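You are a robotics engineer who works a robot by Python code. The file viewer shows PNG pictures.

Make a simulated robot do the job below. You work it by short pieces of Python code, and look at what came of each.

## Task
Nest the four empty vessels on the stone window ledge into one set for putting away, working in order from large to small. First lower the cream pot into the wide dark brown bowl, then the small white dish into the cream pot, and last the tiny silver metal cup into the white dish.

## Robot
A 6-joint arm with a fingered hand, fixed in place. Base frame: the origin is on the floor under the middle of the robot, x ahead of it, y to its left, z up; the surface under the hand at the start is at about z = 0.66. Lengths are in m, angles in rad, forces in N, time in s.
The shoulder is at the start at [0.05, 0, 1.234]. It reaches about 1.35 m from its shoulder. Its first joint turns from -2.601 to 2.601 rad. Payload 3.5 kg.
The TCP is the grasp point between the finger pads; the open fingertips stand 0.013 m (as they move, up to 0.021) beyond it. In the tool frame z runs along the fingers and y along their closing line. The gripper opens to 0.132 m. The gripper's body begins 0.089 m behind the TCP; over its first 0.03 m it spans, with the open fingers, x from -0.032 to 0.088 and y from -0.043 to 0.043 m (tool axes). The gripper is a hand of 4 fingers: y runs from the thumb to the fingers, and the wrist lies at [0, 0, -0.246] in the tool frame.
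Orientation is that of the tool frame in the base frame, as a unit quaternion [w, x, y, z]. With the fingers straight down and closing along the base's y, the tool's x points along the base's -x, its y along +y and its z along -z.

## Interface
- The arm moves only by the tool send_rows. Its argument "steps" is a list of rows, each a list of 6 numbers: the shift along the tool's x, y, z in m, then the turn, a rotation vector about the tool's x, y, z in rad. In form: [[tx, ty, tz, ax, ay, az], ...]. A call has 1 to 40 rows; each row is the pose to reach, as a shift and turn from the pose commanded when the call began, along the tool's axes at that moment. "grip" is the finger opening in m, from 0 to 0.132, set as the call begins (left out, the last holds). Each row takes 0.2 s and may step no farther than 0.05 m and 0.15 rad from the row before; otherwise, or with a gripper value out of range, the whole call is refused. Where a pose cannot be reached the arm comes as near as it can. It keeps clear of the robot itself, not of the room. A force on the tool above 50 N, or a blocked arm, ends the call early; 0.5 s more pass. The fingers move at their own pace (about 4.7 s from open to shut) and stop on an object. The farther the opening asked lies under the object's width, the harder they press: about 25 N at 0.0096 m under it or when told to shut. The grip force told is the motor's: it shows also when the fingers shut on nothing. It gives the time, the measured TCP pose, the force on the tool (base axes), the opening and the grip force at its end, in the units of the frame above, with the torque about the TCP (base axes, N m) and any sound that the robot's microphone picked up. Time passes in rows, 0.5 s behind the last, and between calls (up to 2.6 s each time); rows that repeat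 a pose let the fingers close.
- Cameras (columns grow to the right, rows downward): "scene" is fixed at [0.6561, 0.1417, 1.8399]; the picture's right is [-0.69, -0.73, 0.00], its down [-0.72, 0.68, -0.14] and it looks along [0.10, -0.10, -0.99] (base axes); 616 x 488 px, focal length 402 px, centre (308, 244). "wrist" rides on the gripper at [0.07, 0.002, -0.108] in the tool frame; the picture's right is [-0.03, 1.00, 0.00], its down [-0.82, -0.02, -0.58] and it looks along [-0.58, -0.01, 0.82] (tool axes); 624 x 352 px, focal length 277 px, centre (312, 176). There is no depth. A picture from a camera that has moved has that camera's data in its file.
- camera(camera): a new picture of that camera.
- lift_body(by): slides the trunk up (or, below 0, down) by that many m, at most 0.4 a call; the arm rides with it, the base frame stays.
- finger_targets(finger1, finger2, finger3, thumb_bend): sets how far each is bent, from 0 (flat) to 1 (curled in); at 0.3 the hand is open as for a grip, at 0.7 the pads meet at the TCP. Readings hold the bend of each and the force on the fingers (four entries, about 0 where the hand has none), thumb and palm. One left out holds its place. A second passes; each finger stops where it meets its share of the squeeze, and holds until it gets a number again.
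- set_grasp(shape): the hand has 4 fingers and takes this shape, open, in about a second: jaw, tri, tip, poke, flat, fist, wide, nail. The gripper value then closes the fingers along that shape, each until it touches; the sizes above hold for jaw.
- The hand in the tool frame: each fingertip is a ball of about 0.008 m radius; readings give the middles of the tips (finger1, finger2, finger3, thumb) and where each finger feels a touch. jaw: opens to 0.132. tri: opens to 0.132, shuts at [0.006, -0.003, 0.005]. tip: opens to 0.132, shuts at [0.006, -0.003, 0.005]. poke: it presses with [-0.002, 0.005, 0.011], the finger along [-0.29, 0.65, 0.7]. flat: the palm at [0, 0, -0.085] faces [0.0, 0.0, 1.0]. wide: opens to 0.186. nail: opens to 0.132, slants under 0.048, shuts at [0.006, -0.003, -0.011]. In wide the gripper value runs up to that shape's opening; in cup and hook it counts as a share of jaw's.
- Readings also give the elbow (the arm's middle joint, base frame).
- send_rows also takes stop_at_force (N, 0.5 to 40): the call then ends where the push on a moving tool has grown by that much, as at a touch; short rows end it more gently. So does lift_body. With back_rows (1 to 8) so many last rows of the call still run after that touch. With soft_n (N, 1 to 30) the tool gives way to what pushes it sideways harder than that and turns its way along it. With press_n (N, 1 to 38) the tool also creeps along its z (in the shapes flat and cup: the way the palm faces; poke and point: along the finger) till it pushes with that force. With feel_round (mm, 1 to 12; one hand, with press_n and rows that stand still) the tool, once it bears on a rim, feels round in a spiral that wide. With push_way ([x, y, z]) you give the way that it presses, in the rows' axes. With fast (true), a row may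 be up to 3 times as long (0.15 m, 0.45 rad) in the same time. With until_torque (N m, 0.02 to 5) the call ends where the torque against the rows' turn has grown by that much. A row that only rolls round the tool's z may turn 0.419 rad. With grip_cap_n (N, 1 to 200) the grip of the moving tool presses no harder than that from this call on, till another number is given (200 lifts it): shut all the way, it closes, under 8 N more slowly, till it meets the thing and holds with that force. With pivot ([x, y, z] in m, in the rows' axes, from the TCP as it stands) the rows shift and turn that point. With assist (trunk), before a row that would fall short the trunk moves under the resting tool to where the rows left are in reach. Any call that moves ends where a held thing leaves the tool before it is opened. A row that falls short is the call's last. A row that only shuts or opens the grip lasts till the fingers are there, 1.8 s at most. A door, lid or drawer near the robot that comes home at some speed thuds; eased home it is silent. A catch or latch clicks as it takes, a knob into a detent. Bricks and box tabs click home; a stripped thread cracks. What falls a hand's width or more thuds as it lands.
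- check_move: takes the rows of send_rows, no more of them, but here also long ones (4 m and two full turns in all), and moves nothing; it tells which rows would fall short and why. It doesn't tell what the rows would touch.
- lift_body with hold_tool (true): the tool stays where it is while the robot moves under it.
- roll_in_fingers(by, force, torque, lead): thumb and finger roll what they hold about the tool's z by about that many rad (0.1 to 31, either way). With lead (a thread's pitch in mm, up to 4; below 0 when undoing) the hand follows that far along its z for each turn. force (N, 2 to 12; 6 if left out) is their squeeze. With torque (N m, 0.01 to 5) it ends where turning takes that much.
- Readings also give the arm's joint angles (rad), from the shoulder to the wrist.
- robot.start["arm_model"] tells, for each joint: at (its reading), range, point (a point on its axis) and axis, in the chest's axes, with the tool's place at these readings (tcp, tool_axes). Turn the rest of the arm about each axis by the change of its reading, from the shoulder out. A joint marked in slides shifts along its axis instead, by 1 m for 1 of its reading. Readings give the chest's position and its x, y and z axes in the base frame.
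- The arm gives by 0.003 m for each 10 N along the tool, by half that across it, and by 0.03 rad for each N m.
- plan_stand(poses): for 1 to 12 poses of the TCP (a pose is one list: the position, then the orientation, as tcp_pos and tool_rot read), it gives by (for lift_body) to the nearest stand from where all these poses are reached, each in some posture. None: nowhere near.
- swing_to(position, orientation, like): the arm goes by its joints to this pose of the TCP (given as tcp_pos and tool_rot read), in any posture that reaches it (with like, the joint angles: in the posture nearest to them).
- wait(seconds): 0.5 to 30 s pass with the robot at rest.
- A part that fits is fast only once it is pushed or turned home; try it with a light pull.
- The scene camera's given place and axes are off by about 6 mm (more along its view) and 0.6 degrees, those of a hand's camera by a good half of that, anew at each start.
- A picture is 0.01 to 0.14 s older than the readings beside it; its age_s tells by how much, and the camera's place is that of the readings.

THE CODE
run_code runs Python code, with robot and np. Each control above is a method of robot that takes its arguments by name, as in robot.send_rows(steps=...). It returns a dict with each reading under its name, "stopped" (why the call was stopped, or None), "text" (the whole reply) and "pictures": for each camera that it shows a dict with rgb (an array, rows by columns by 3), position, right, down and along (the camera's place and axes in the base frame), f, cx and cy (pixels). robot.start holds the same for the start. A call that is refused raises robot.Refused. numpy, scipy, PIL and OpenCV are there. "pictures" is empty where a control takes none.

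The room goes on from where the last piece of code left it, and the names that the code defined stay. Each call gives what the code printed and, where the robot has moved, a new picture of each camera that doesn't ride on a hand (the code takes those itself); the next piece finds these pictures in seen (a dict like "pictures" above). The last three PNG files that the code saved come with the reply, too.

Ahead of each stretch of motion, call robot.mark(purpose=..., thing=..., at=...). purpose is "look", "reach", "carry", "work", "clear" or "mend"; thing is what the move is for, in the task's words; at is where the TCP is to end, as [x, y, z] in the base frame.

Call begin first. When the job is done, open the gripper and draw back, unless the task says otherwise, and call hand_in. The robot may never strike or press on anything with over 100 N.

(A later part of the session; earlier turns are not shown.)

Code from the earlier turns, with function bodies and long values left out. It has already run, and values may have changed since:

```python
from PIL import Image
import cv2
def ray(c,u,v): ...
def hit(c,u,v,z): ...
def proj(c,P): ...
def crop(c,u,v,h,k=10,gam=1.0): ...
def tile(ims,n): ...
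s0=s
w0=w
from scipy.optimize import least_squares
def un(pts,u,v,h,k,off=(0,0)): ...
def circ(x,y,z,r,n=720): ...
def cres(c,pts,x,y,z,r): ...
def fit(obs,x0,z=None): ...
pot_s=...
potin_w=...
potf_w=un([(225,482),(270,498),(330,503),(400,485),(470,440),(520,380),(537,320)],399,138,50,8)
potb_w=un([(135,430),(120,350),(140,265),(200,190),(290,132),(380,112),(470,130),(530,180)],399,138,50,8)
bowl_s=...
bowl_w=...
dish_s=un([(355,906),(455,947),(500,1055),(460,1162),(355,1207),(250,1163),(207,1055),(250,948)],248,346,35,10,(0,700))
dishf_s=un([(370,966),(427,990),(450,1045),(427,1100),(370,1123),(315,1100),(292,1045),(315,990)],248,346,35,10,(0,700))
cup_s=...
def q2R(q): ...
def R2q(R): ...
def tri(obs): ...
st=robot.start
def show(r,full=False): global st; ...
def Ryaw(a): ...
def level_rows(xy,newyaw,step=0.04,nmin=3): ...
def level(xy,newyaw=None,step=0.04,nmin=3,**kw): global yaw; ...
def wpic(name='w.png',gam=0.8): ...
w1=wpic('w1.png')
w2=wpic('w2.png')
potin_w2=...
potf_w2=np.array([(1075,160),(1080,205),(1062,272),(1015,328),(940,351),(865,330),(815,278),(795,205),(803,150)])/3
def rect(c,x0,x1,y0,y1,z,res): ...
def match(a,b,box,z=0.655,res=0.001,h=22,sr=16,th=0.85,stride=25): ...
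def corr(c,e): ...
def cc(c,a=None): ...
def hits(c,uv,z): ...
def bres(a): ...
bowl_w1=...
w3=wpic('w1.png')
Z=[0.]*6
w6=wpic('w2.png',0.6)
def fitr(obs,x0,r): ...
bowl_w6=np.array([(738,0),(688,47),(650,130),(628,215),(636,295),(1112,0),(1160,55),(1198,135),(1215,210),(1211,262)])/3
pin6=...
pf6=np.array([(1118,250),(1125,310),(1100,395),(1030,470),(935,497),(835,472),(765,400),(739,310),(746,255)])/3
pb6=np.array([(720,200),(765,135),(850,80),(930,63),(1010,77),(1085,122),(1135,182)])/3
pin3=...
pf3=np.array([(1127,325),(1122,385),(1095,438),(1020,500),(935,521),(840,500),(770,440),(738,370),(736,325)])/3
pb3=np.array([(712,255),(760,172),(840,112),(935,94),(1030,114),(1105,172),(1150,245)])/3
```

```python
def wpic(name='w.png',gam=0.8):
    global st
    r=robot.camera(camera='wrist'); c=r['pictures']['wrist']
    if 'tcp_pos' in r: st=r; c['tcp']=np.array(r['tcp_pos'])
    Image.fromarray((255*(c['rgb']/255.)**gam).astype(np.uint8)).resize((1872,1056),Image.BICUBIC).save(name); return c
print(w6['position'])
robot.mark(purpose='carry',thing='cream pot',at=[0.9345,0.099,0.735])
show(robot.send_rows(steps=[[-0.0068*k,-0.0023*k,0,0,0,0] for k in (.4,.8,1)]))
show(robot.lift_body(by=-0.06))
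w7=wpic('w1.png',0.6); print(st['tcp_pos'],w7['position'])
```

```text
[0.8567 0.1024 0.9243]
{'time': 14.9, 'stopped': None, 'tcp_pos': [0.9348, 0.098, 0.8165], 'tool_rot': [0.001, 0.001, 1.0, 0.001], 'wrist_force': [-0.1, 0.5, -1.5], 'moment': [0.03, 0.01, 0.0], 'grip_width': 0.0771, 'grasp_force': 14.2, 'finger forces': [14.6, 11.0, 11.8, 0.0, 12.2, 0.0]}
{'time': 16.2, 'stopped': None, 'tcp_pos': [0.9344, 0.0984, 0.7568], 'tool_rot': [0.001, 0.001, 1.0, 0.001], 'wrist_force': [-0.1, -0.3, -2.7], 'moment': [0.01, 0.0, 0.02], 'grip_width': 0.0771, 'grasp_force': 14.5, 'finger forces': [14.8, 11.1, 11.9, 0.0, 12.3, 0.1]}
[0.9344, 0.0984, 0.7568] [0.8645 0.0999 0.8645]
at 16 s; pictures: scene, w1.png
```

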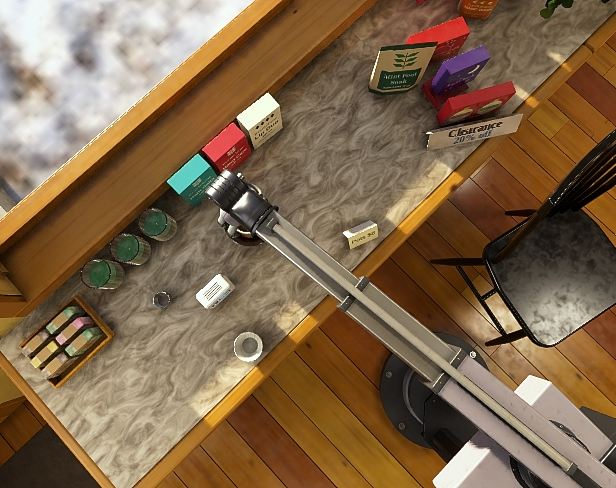

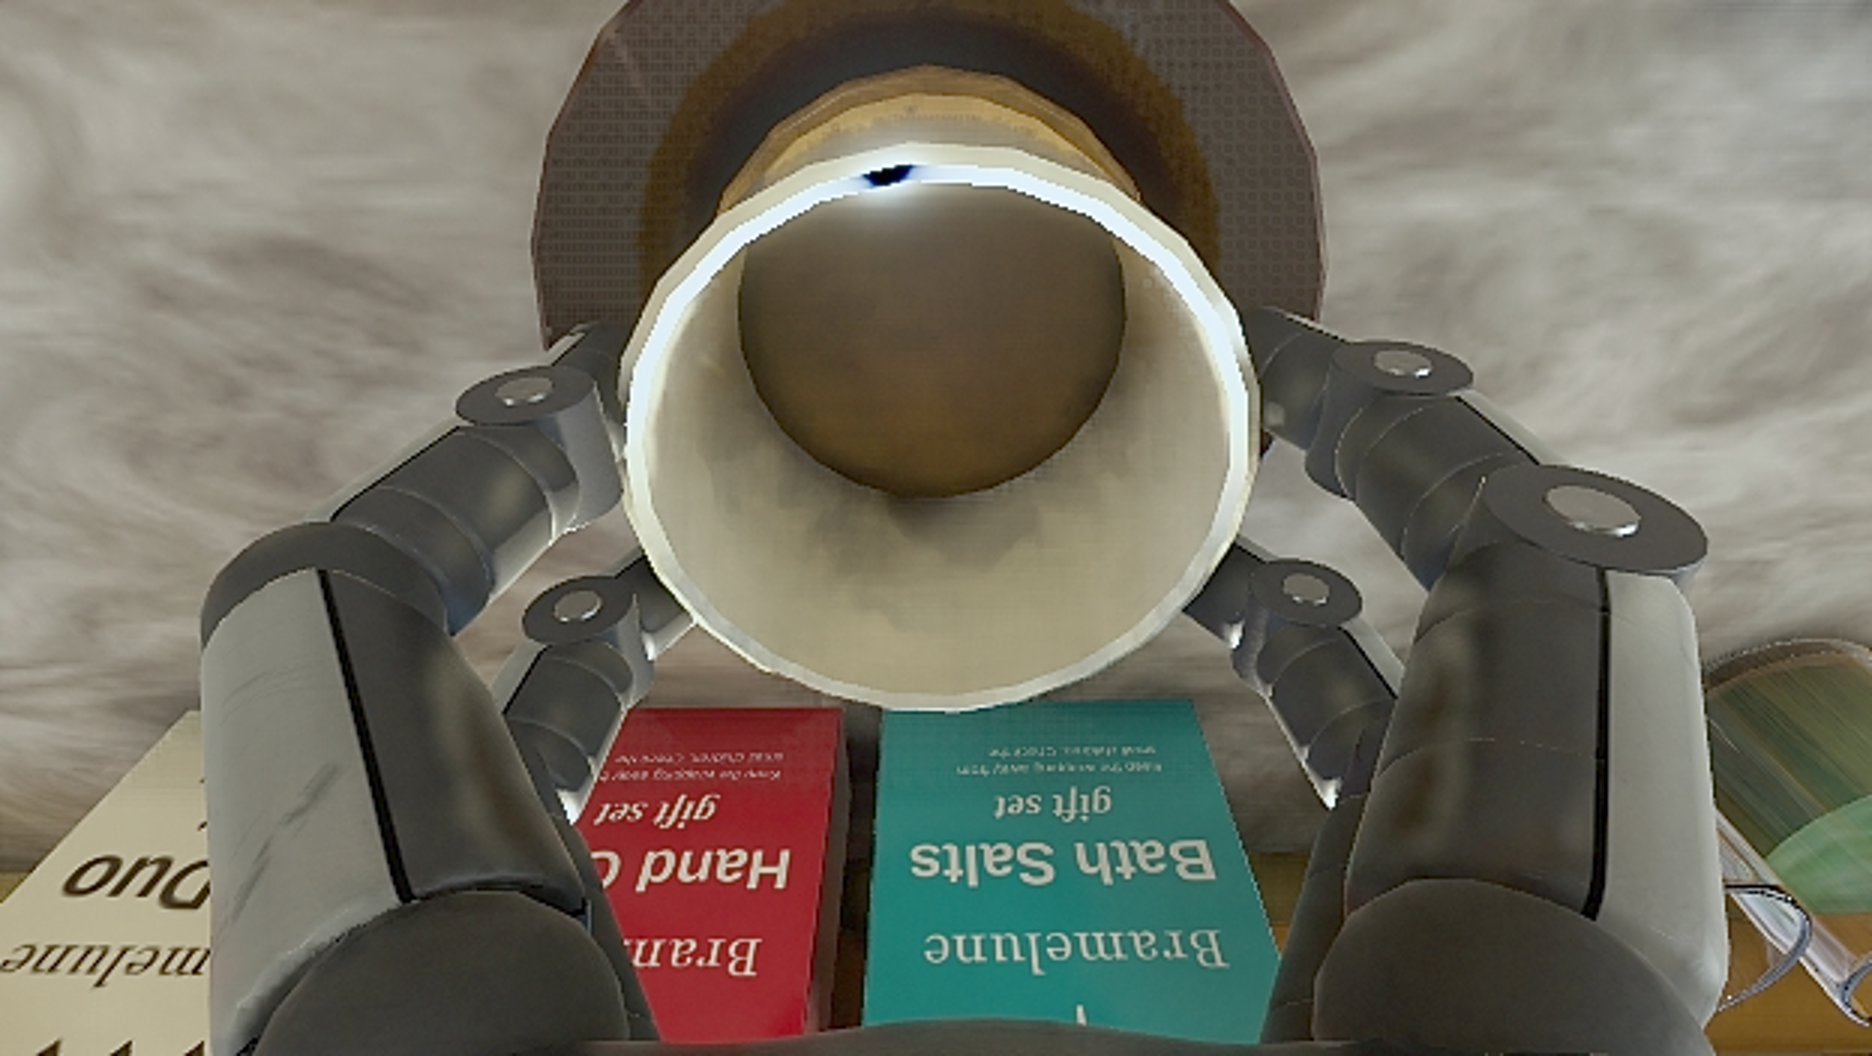

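```python
bowl_w7=np.array([(630,0),(600,30),(548,138),(532,248),(545,345),(1228,0),(1268,47),(1316,158),(1327,268),(1318,315)])/3
print('bowl',fitr([(cc(w7),bowl_w7)],[.93,.1,.715],.0738),'foot',fitr([(cc(w7),pb6)],[.93,.1,.70],.047))
show(robot.lift_body(by=-0.04,stop_at_force=3),True)
w8=wpic('w1.png',0.6)
```

```text
bowl (array([0.9305, 0.0996, 0.7149]), np.float64(0.59)) foot (array([0.9302, 0.1001, 0.7002]), np.float64(0.26))
time: 18.1
tcp_pos: [0.9337, 0.0981, 0.7419]
tool_rot: [0.001, 0.001, 1.0, 0.001]
wrist_force: [-0.2, 0.5, -1.0]
moment: [-0.01, -0.03, -0.03]
grip_width: 0.0765
grasp_force: 14.0
shape: jaw
bend: [0.47, 0.5, 0.47, 0.46]
finger forces: [14.7, 10.8, 11.8, 0.0, 12.5, 0.0]
fingertips: [[0.0173, 0.0455, 0.0052], [-0.0176, 0.0421, 0.005], [-0.018, -0.0468, 0.0053], [0.0185, -0.0505, 0.0056]]
touch: [[0.0173, 0.0426, 0.0048], [-0.0165, 0.0374, 0.005], [-0.0163, -0.04, 0.0059], [0.016, -0.0448, 0.003]]
joint angles: [-0.112, 0.0, 0.204, 0.206, 0.0, -1.571, -1.461]
elbow: [0.8359, 0.0864, 0.9869]
trunk travel left (down, up): [-0.653, 0.317]
chest position: [0.0008, -0.0008, 0.9885]
chest axes: [[1.0, 0.0, 0.0], [0.0, 1.0, -0.0001], [0.0, 0.0001, 1.0]]
stopped: the force on the tool changed by as much as was asked; the commanded pose is now the measured one
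at 18 s; pictures: scene, w1.png
```

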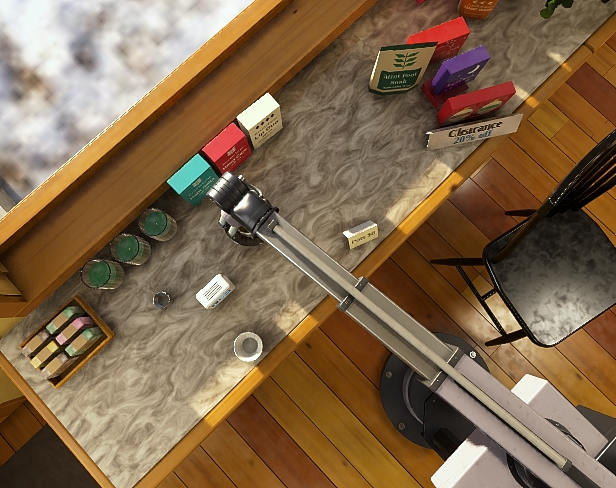

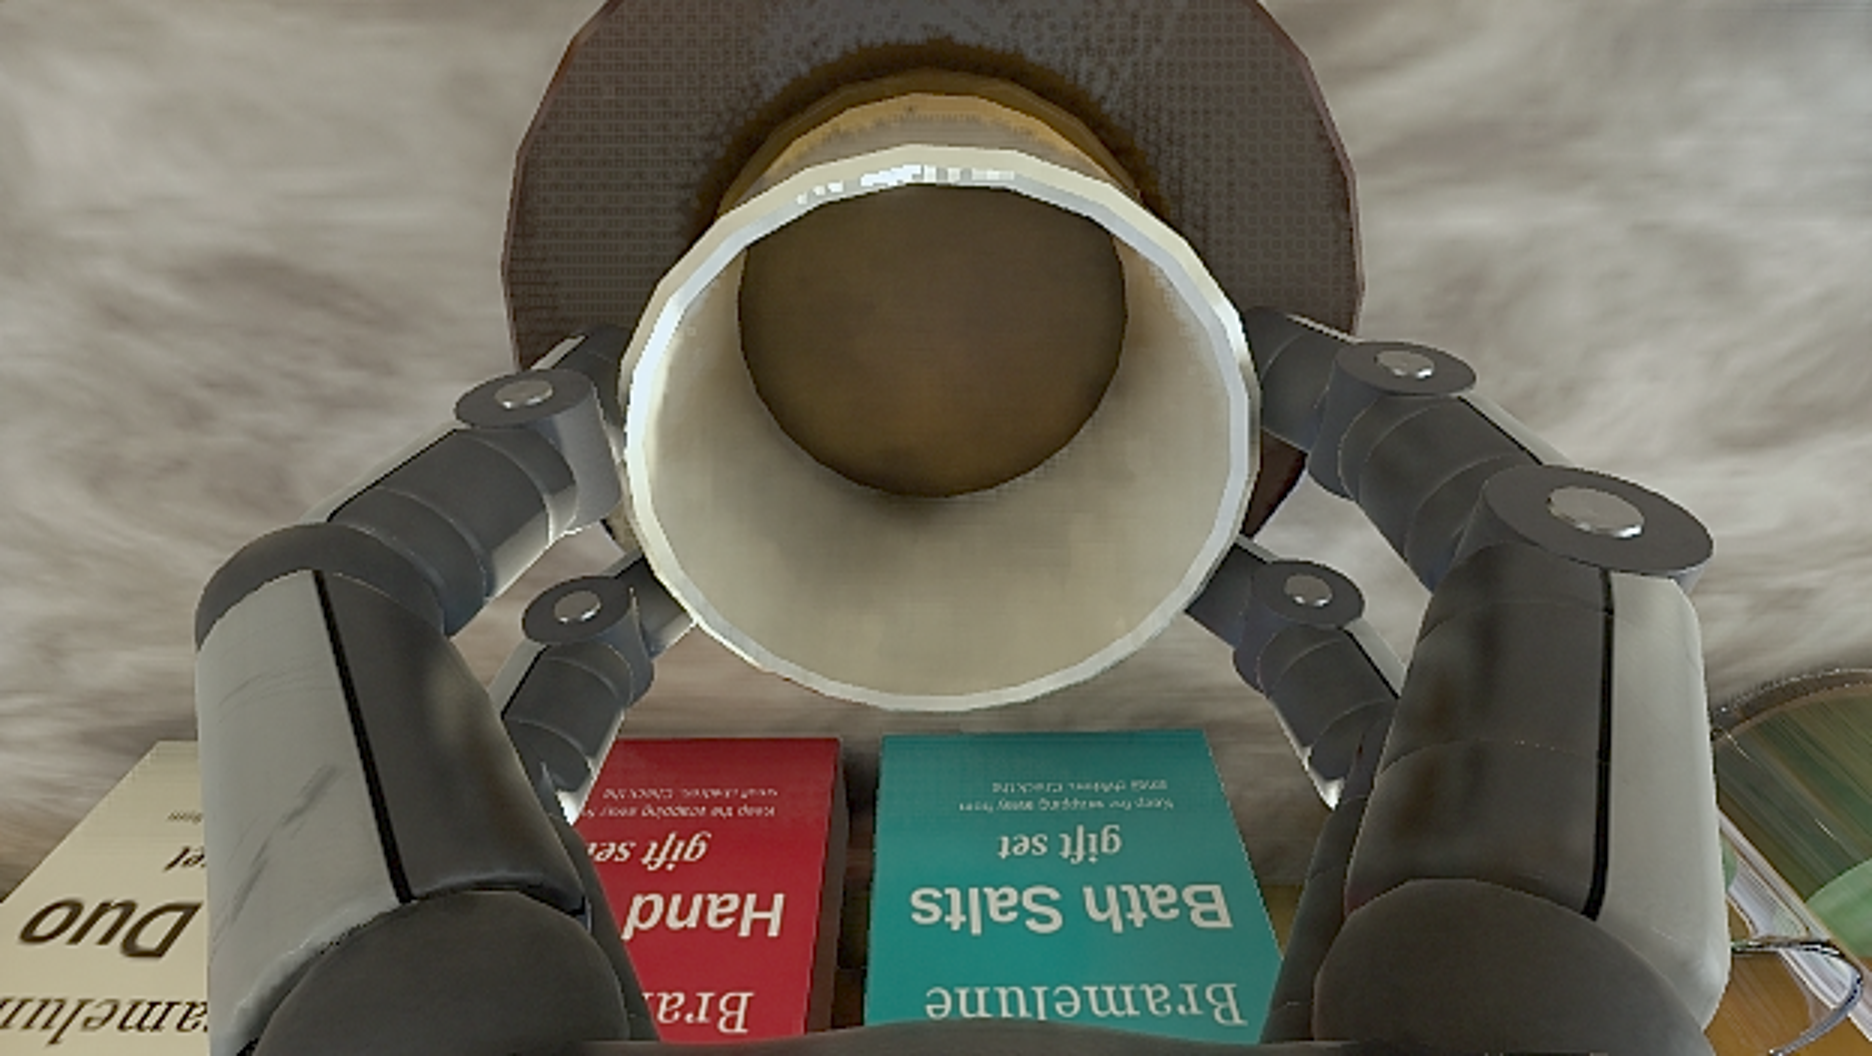

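```python
robot.mark(purpose='clear',thing='cream pot',at=[0.934,0.098,0.81])
show(robot.send_rows(steps=[Z]*2,grip=0.106),True)
w9=wpic('w1.png',0.6)
show(robot.lift_body(by=0.065))
w10=wpic('w2.png',0.6)
```

```text
time: 19.9
tcp_pos: [0.9334, 0.0988, 0.7408]
tool_rot: [0.001, 0.001, 1.0, 0.001]
wrist_force: [1.0, 0.0, -0.5]
mean force: [0.11, -0.02, 0.32]
moment: [0.03, -0.02, 0.01]
grip_width: 0.1054
grasp_force: 0.0
shape: jaw
bend: [0.38, 0.38, 0.38, 0.39]
finger forces: [0.1, 0.0, 0.0, 0.0, 0.0, 0.0]
fingertips: [[0.0186, 0.06, 0.0067], [-0.018, 0.0605, 0.0041], [-0.0176, -0.0614, 0.0051], [0.0175, -0.0609, 0.0051]]
joint angles: [-0.112, 0.0, 0.204, 0.206, 0.0, -1.571, -1.461]
elbow: [0.8371, 0.0871, 0.9894]
joints allow a turn about the tool's z of: [4.363, -1.396]
trunk travel left (down, up): [-0.653, 0.317]
chest position: [0.0003, -0.0007, 0.9881]
chest axes: [[1.0, 0.0, 0.0], [0.0, 1.0, 0.0], [0.0, 0.0, 1.0]]
{'time': 20.9, 'stopped': None, 'tcp_pos': [0.9352, 0.0996, 0.8082], 'tool_rot': [0.001, 0.001, 1.0, 0.001], 'wrist_force': [0.6, -0.5, -0.7], 'moment': [0.0, -0.01, 0.06], 'grip_width': 0.1054, 'grasp_force': 0.2, 'finger forces': [0.0, 0.1, 0.0, 0.1, 0.1, 0.1]}
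at 21 s; pictures: scene, w1.png, w2.png
```

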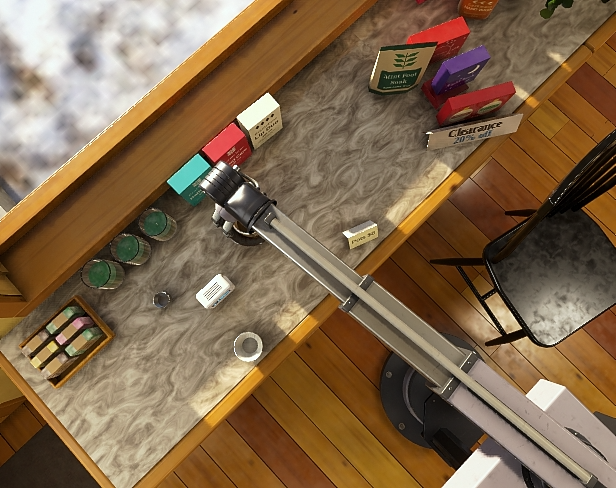

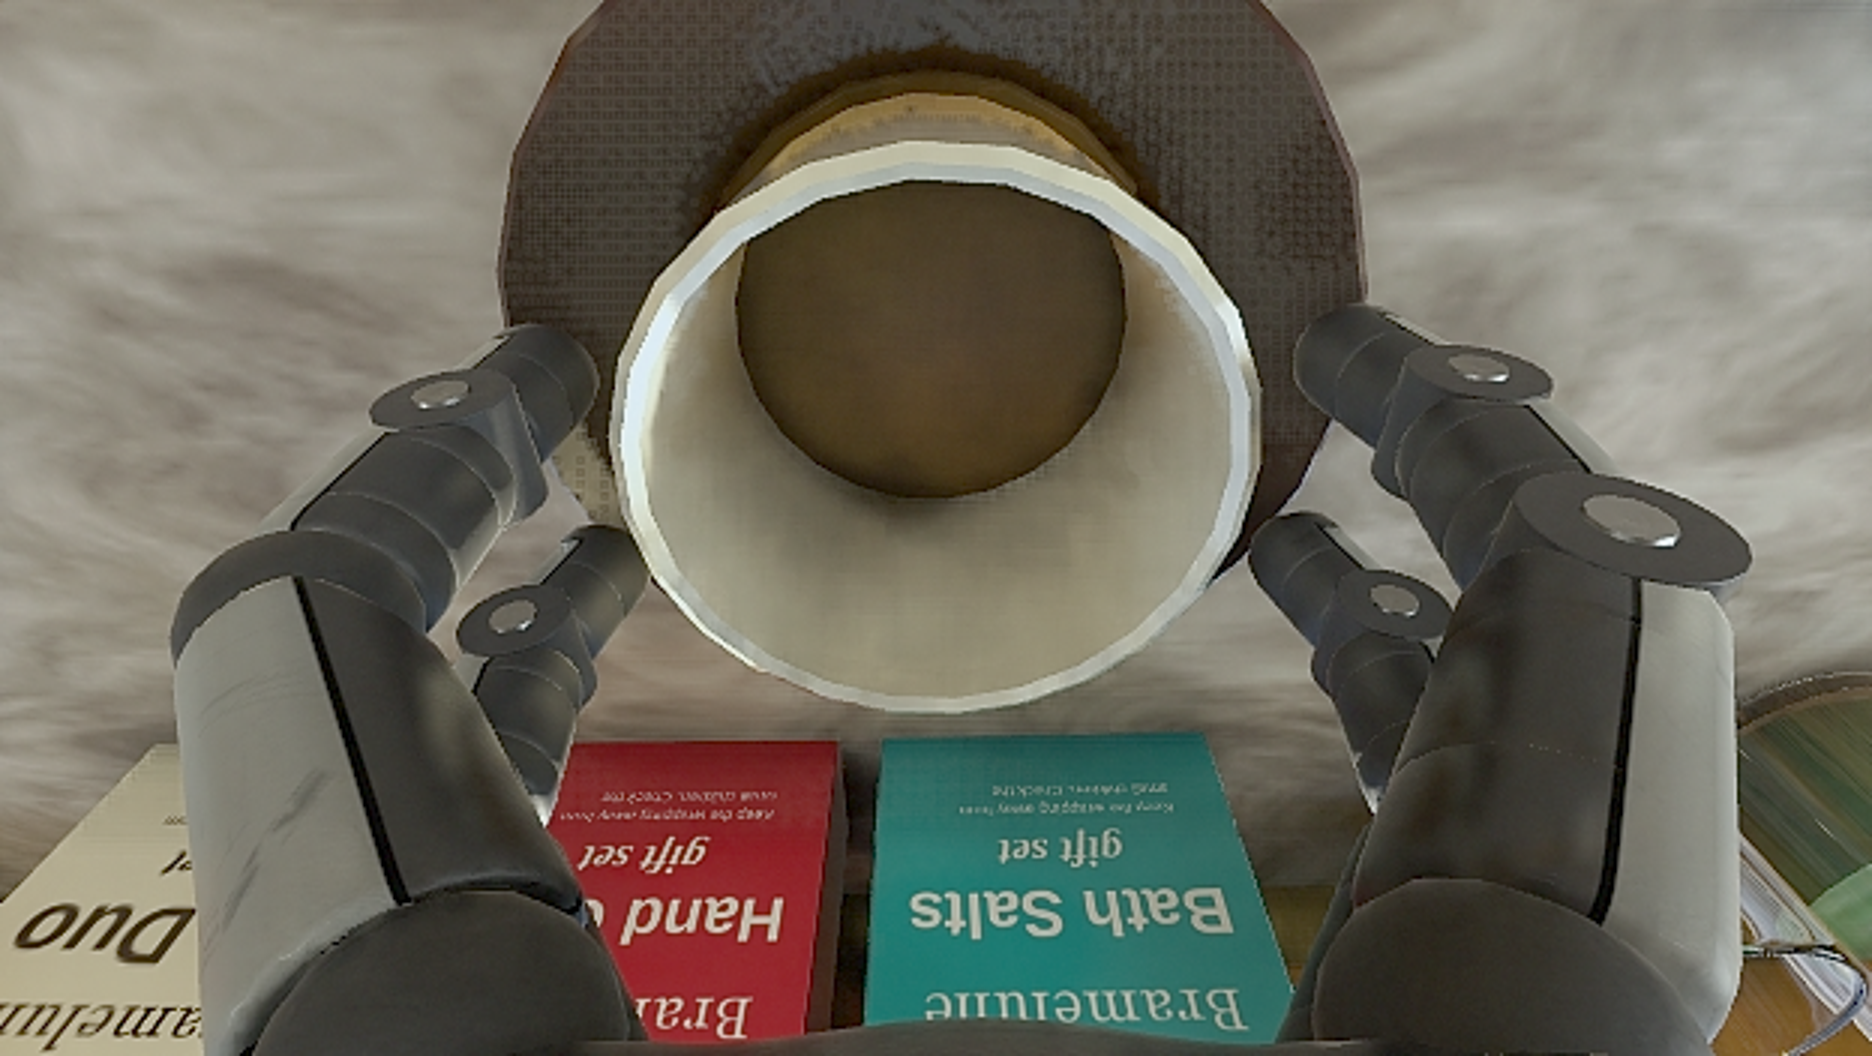

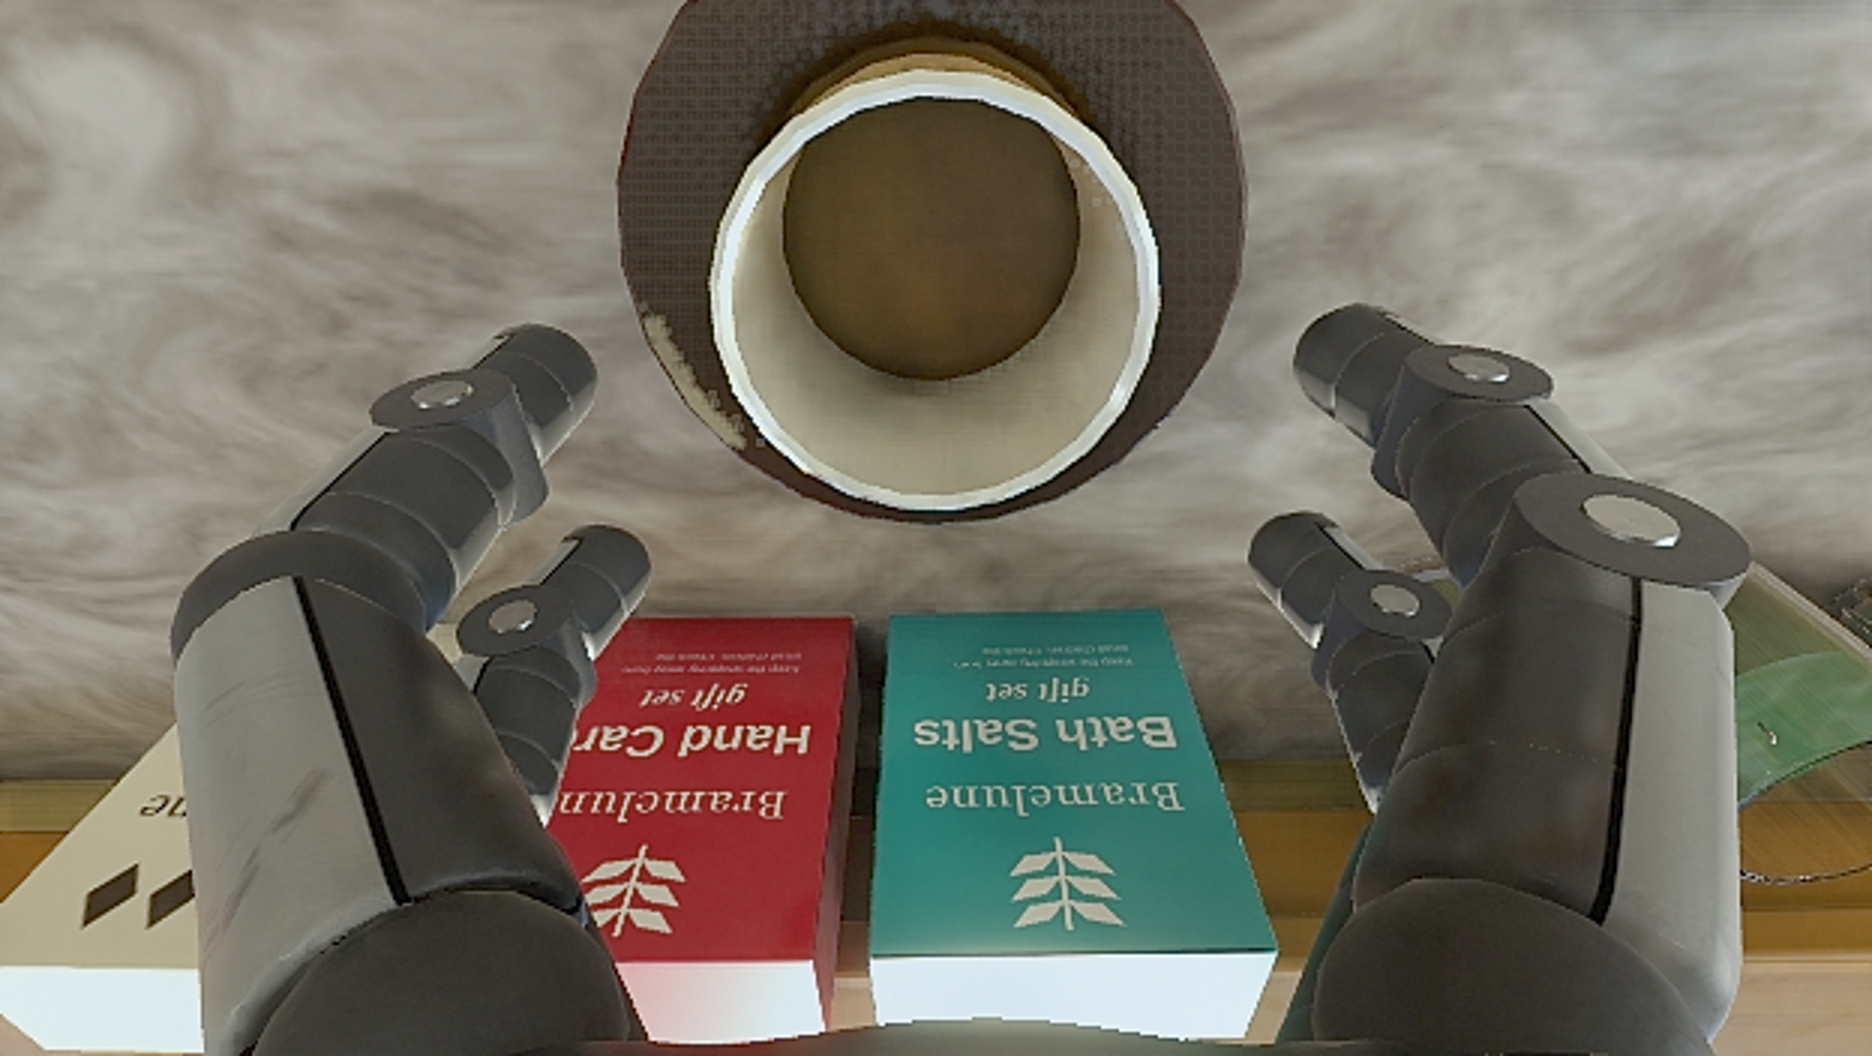

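```python
robot.mark(purpose='reach',thing='small white dish',at=[0.677,0.338,0.70])
level([0.678,0.338],step=0.045)
w11=wpic('w1.png',0.8)
```

```text
{'time': 23.7, 'stopped': None, 'tcp_pos': [0.6773, 0.3361, 0.8071], 'tool_rot': [0.001, 0.001, 1.0, 0.0], 'wrist_force': [0.1, 0.9, -0.6], 'moment': [0.01, -0.01, 0.01], 'grip_width': 0.1054, 'grasp_force': 0.1, 'finger forces': [0.1, 0.0, 0.0, 0.0, 0.0, 0.0]}
at 24 s; pictures: scene, w1.png
```

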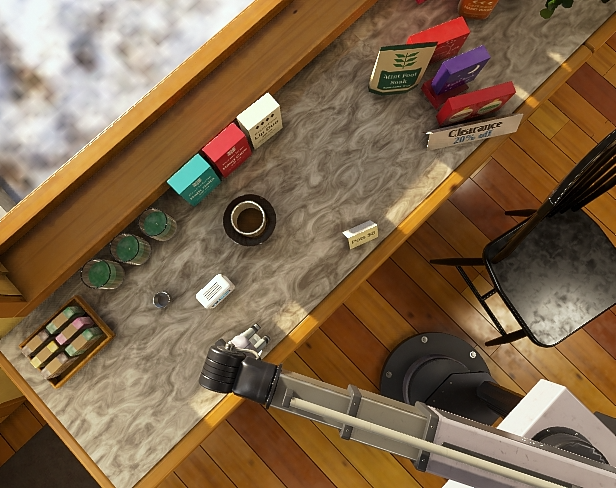

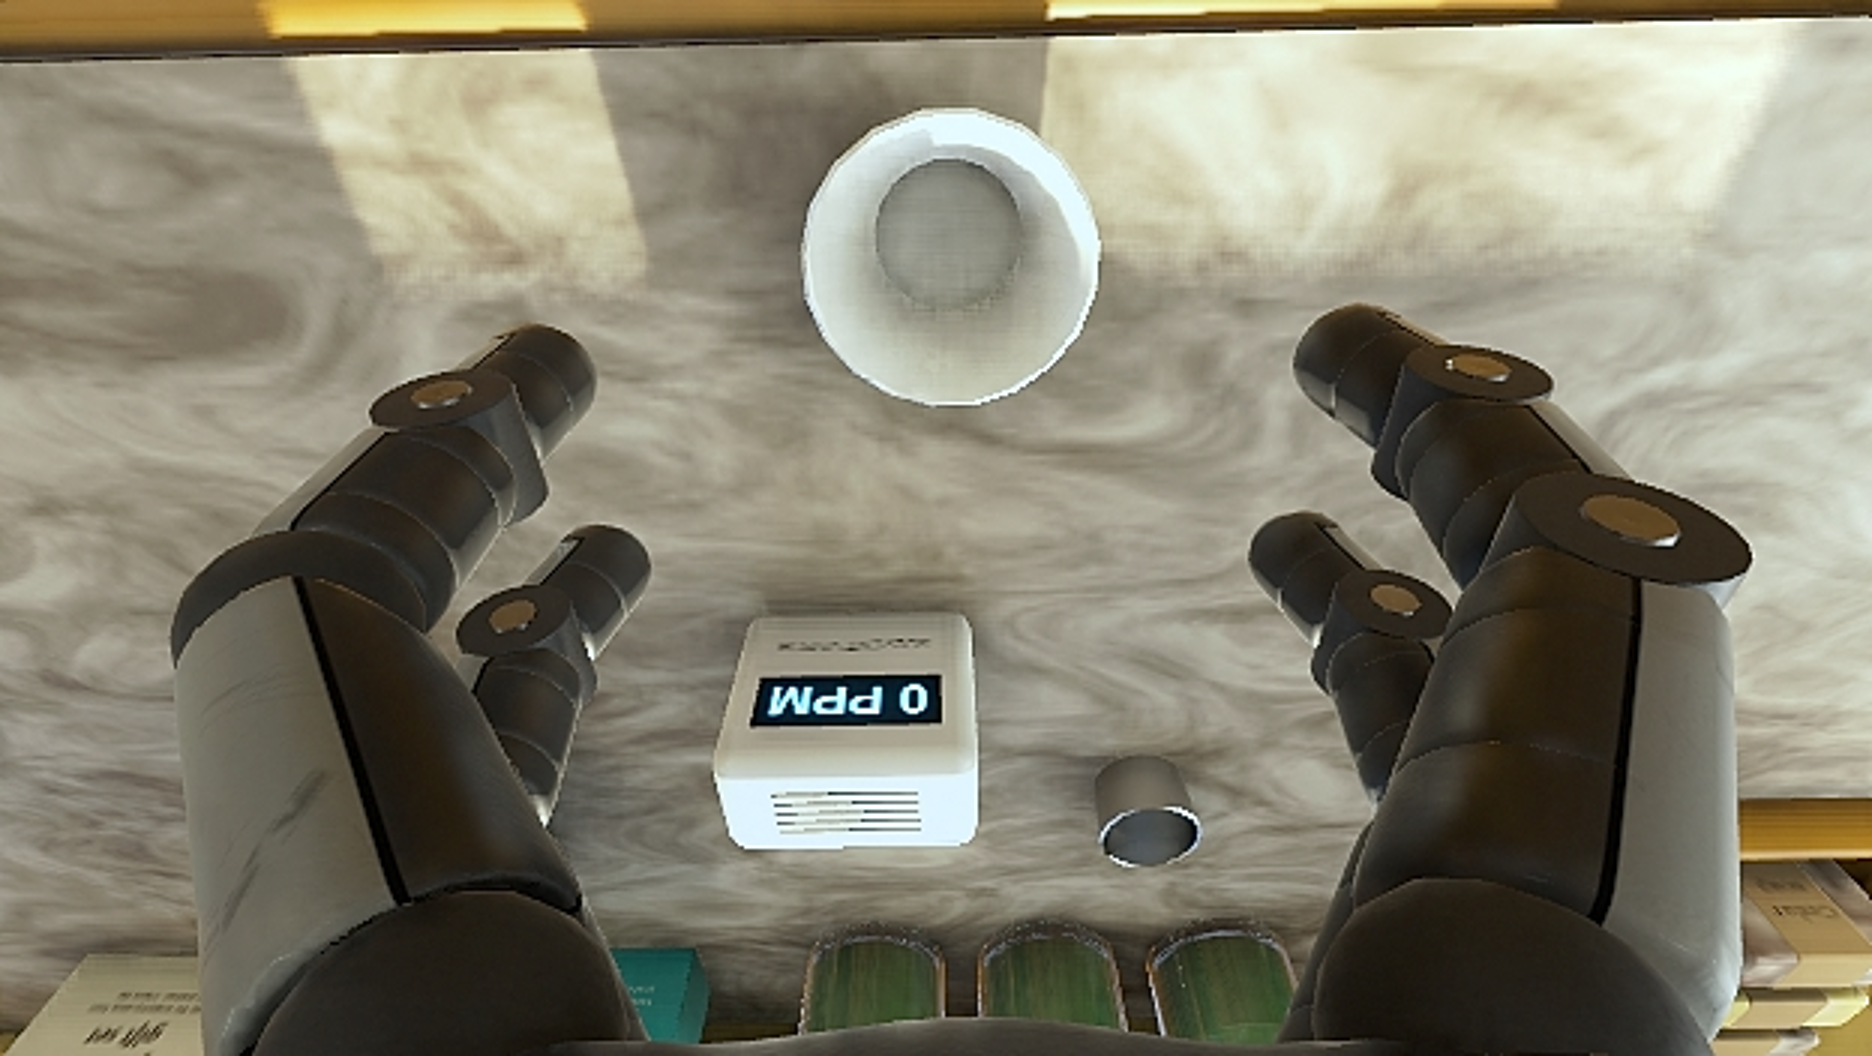

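```python
s1=seen['scene']
tile([crop(w11,317,86,56,8,1.6),crop(w11,382,270,28,16,1.0)],2).save('a.png')
dish_w11=np.array([(955,107),(1025,124),(1080,180),(1101,255),(1083,333),(1025,388),(955,407),(880,391),(822,338),(802,262),(820,185),(878,125)])/3
dishf_w11=np.array([(948,158),(1000,180),(1021,233),(1000,287),(948,309),(897,287),(876,233),(897,181)])/3
for z in (.685,.69,.695,.7,.705): print(fit([(cc(w11),dish_w11)],[.68,.34,.7,.04],z),fit([(cc(s0),dish_s)],[.68,.34,.7,.04],z))
for z in (.662,.665,.668): print(fit([(cc(w11),dishf_w11)],[.68,.34,.7,.02],z),fit([(cc(s0),dishf_s)],[.68,.34,.7,.02],z))
pin10=np.array([(930,98),(1000,110),(1070,155),(1120,220),(1138,290),(1122,370),(1075,440),(1005,485),(935,495),(860,482),(795,440),(748,372),(733,295),(748,220),(795,155),(860,110)])/3
pf10=np.array([(1072,185),(1079,235),(1060,302),(1010,358),(935,380),(858,360),(805,308),(783,235),(790,180)])/3
pin9=np.array([(930,181),(1020,191),(1110,235),(1180,302),(1224,385),(1230,460),(1201,555),(1130,637),(1040,684),(940,698),(840,685),(743,634),(671,550),(640,460),(650,365),(696,288),(762,228),(840,193)])/3
print('pot in',fit([(cc(w10),pin10),(cc(w9),pin9)],[.93,.1,.75,.041]))
print('pot floor',fit([(cc(w10),pf10),(cc(w9),pf6)],[.93,.1,.69,.04]))
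cup_w11=np.array([(1150,804),(1185,811),(1202,832),(1187,857),(1150,868),(1113,859),(1099,835),(1115,812)])/3
print('cup',fit([(cc(w11),cup_w11),(cc(s0),cup_s)],[.93,.42,.7,.023]))
```

```text
(array([0.6832, 0.3426, 0.685 , 0.0418]), np.float64(0.35)) (array([0.6776, 0.3405, 0.685 , 0.0403]), np.float64(0.16))
(array([0.6816, 0.3425, 0.69  , 0.0409]), np.float64(0.35)) (array([0.6775, 0.3396, 0.69  , 0.0402]), np.float64(0.16))
(array([0.6799, 0.3424, 0.695 , 0.04  ]), np.float64(0.35)) (array([0.6774, 0.3387, 0.695 , 0.04  ]), np.float64(0.16))
(array([0.6783, 0.3423, 0.7   , 0.0391]), np.float64(0.35)) (array([0.6774, 0.3378, 0.7   , 0.0398]), np.float64(0.16))
(array([0.6766, 0.3422, 0.705 , 0.0382]), np.float64(0.35)) (array([0.6773, 0.3369, 0.705 , 0.0396]), np.float64(0.16))
(array([0.6801, 0.3423, 0.662 , 0.0219]), np.float64(0.19)) (array([0.677 , 0.3391, 0.662 , 0.0217]), np.float64(0.11))
(array([0.6792, 0.3422, 0.665 , 0.0216]), np.float64(0.19)) (array([0.6769, 0.3386, 0.665 , 0.0217]), np.float64(0.11))
(array([0.6783, 0.3422, 0.668 , 0.0214]), np.float64(0.19)) (array([0.6769, 0.338 , 0.668 , 0.0216]), np.float64(0.11))
pot in (array([0.9326, 0.0997, 0.7466, 0.0432]), np.float64(1.7))
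pot floor (array([0.936 , 0.0993, 0.6779, 0.0418]), np.float64(1.04))
cup (array([0.9369, 0.4297, 0.6911, 0.0234]), np.float64(0.59))
at 24 s; pictures: a.png
```

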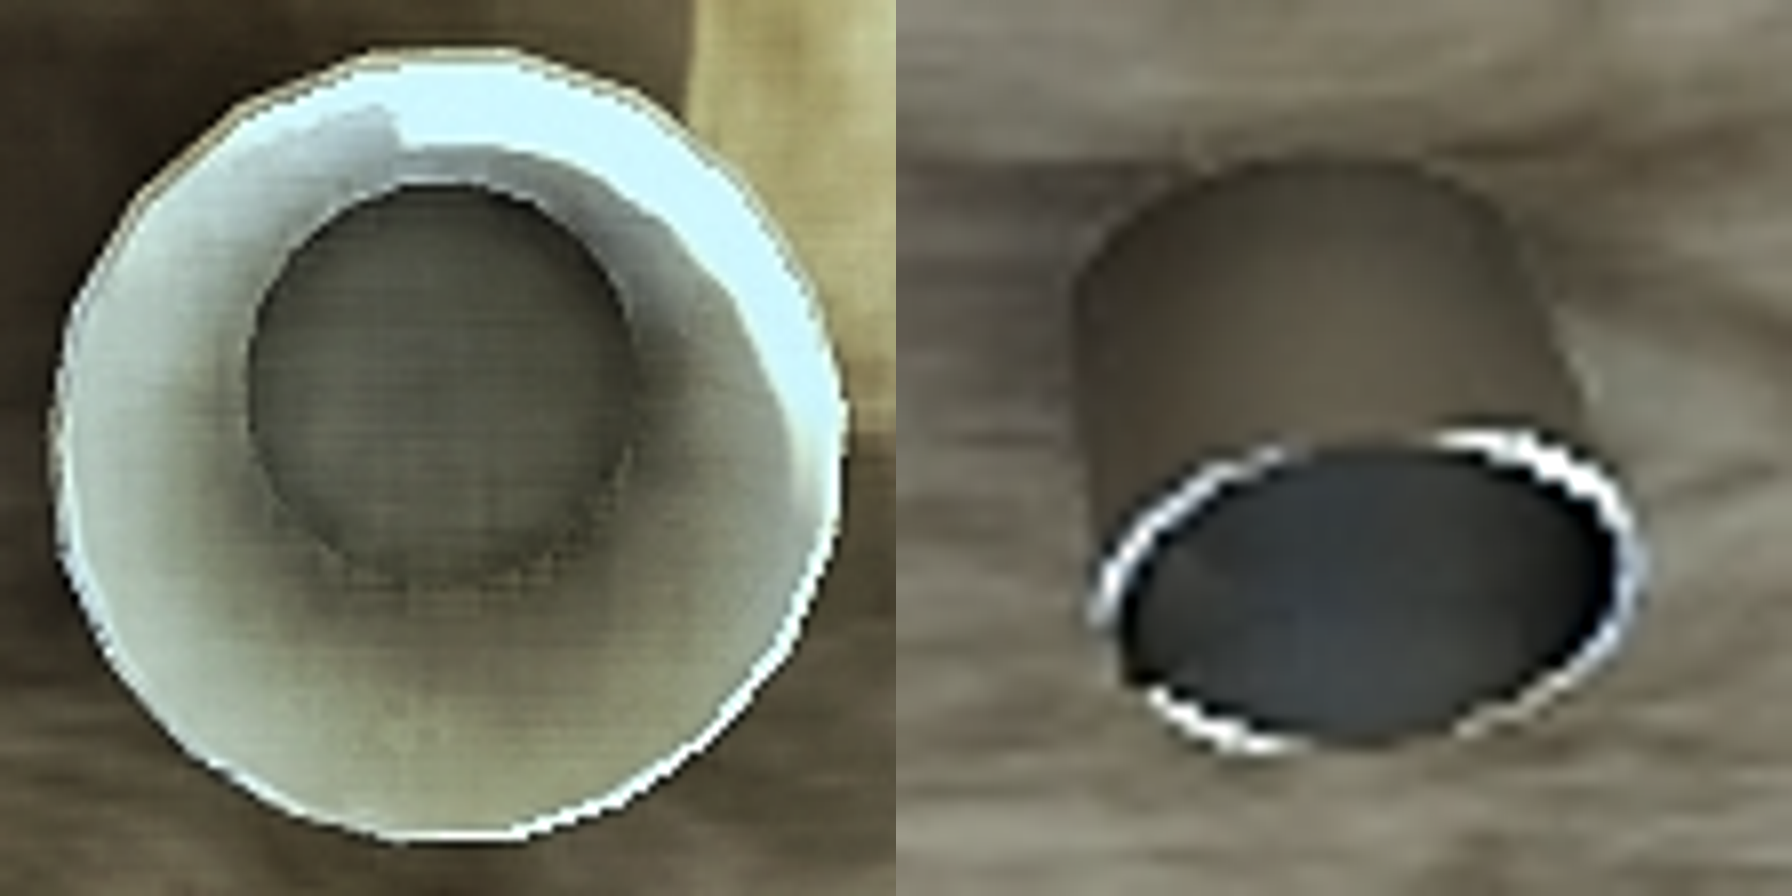

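```python
print(st['tcp_pos'],w11['position'])
robot.mark(purpose='reach',thing='small white dish',at=[0.6795,0.3393,0.694])
show(robot.lift_body(by=0.695-0.8068))
w12=wpic('w1.png',1.2); print(st['tcp_pos'],w12['position'])
```

```text
[0.6773, 0.3361, 0.8071] [0.6067 0.3375 0.9145]
{'time': 25.3, 'stopped': None, 'tcp_pos': [0.6776, 0.336, 0.6949], 'tool_rot': [0.001, 0.001, 1.0, 0.001], 'wrist_force': [0.6, -0.6, -0.3], 'moment': [-0.03, 0.02, 0.02], 'grip_width': 0.1054, 'grasp_force': 0.0, 'finger forces': [0.0, 0.0, 0.0, 0.0, 0.0, 0.1]}
[0.6776, 0.336, 0.6949] [0.6068 0.3381 0.8013]
at 25 s; pictures: scene, w1.png
```

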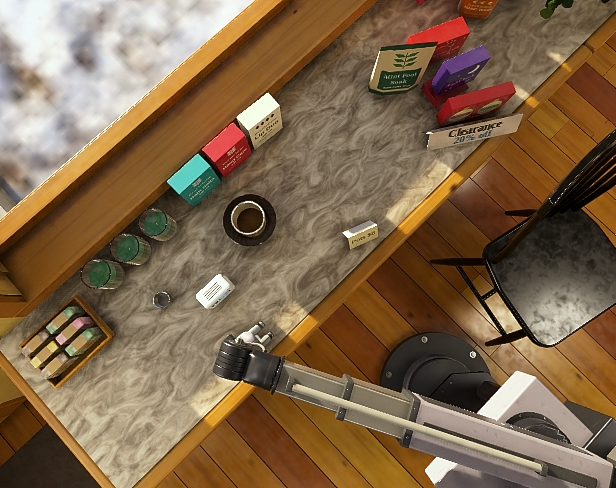

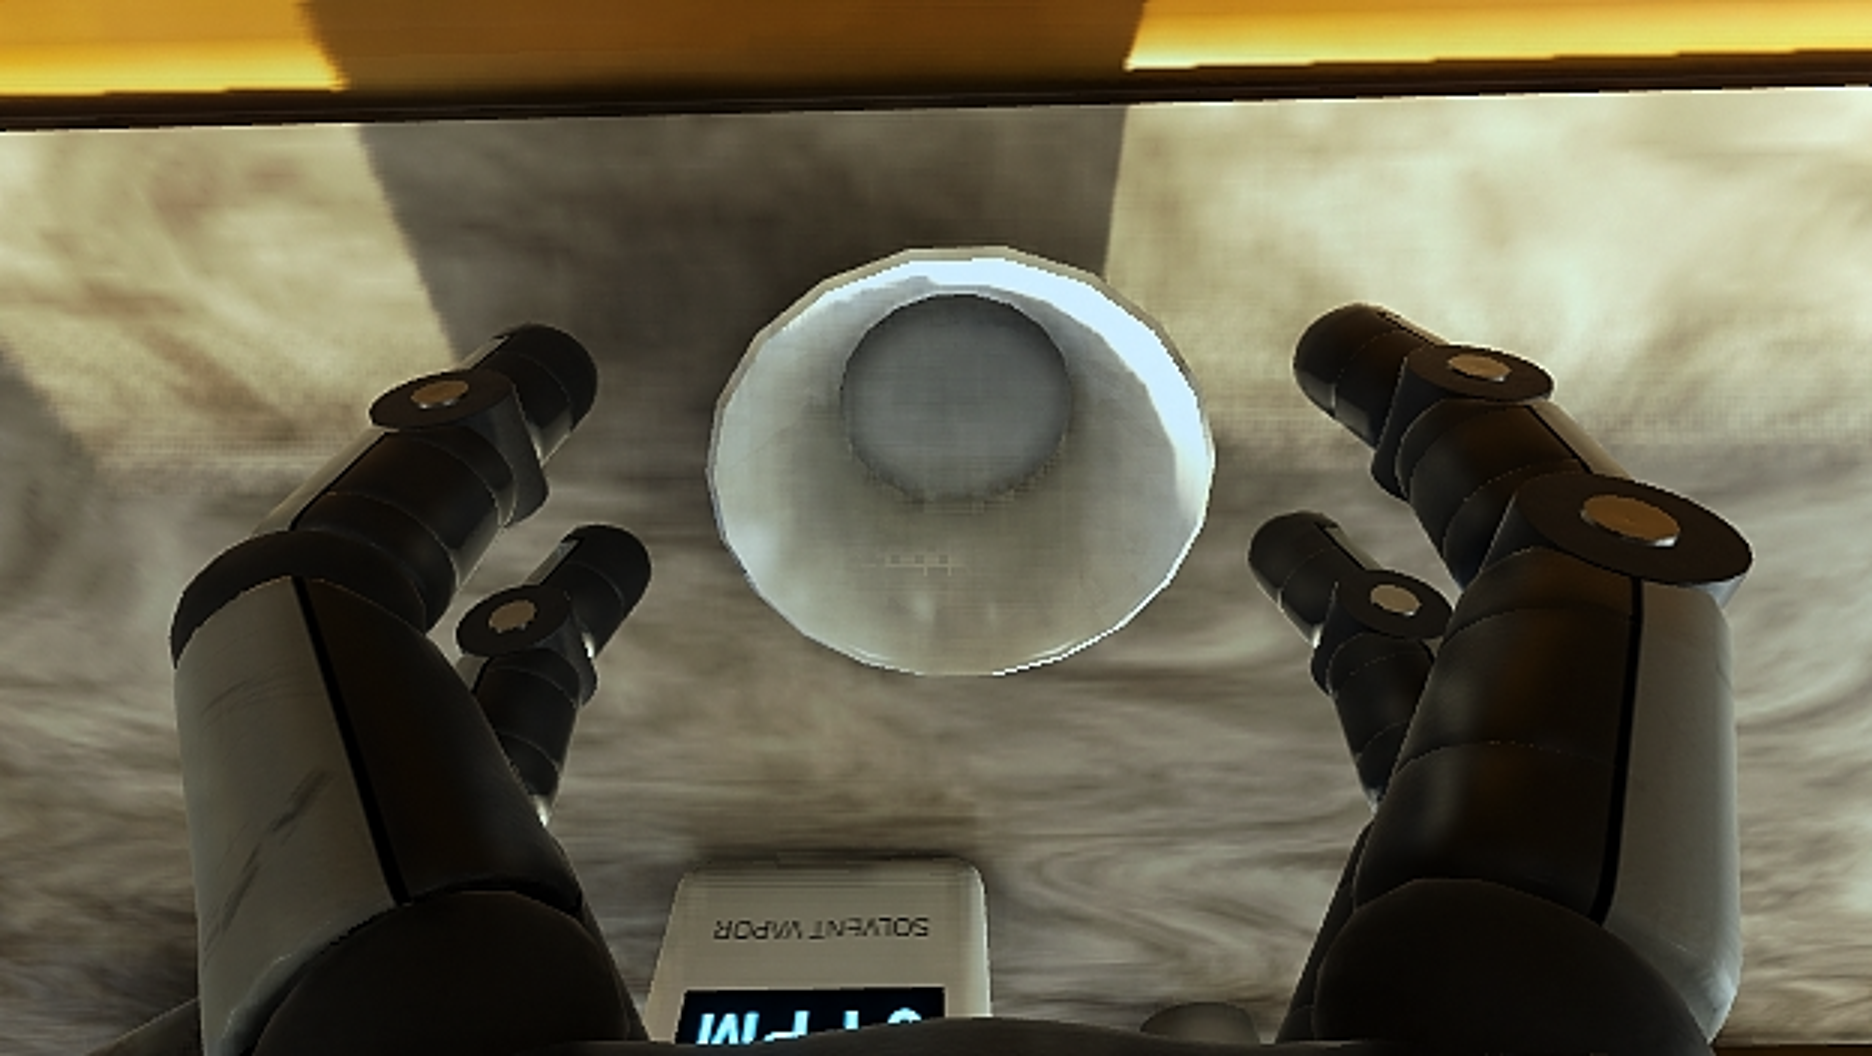

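```python
dish_w12=np.array([(960,246),(1050,259),(1125,298),(1180,358),(1208,425),(1208,497),(1180,568),(1130,622),(1060,660),(975,676),(885,668),(810,640),(752,590),(718,525),(710,450),(730,378),(782,311),(862,264)])/3
dishf_w12=np.array([(957,293),(1035,322),(1071,395),(1040,470),(957,504),(875,473),(841,398),(877,324)])/3
print(fit([(cc(w11),dish_w11),(cc(w12),dish_w12)],[.68,.34,.7,.04]))
print(fit([(cc(w11),dishf_w11),(cc(w12),dishf_w12)],[.68,.34,.665,.02]))
for z in (.692,.695,.698): print(fit([(cc(w12),dish_w12)],[.68,.34,.7,.04],z))
# camera in the tool frame, averaged, and check against the fingertip balls
CAMOFF=np.array([-0.070,0.0016,0.1077])
def local(c):
    d=dict(c); d['position']=CAMOFF.copy(); 
    for k in ('right','down','along'): d[k]=w0[k]
    return cc(d)
print('local',fitr([(local(w12),dish_w12)],[0,0,0],.0398))
im=cv2.resize(w12['rgb'],None,fx=3,fy=3,interpolation=cv2.INTER_CUBIC); L=local(w12)
for sx in (1,-1):
    for sy in (1,-1):
        P=np.array([sx*.018,sy*.0607,-.005]); d=P-L['position']; d/=np.linalg.norm(d); a=np.cross(d,[1,0,0]); a/=np.linalg.norm(a); b=np.cross(d,a)
        t=np.linspace(0,6.29,60); q=proj(L,P+.008*(np.outer(np.cos(t),a)+np.outer(np.sin(t),b)))*3
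        cv2.polylines(im,[q.round().astype(np.int32)],True,(0,255,0),1)
Image.fromarray(im[200:750,400:1500]).resize((2000,1000)).save('a.png')
```

```text
(array([0.6822, 0.3425, 0.6891, 0.0407]), np.float64(0.66))
(array([0.6811, 0.3427, 0.6584, 0.0221]), np.float64(0.32))
(array([0.6803, 0.3424, 0.692 , 0.0395]), np.float64(0.58))
(array([0.6783, 0.3423, 0.695 , 0.0384]), np.float64(0.58))
(array([0.6763, 0.3422, 0.698 , 0.0374]), np.float64(0.58))
local (array([ 0.0039,  0.0057, -0.0025]), np.float64(0.55))
at 25 s; pictures: a.png
```

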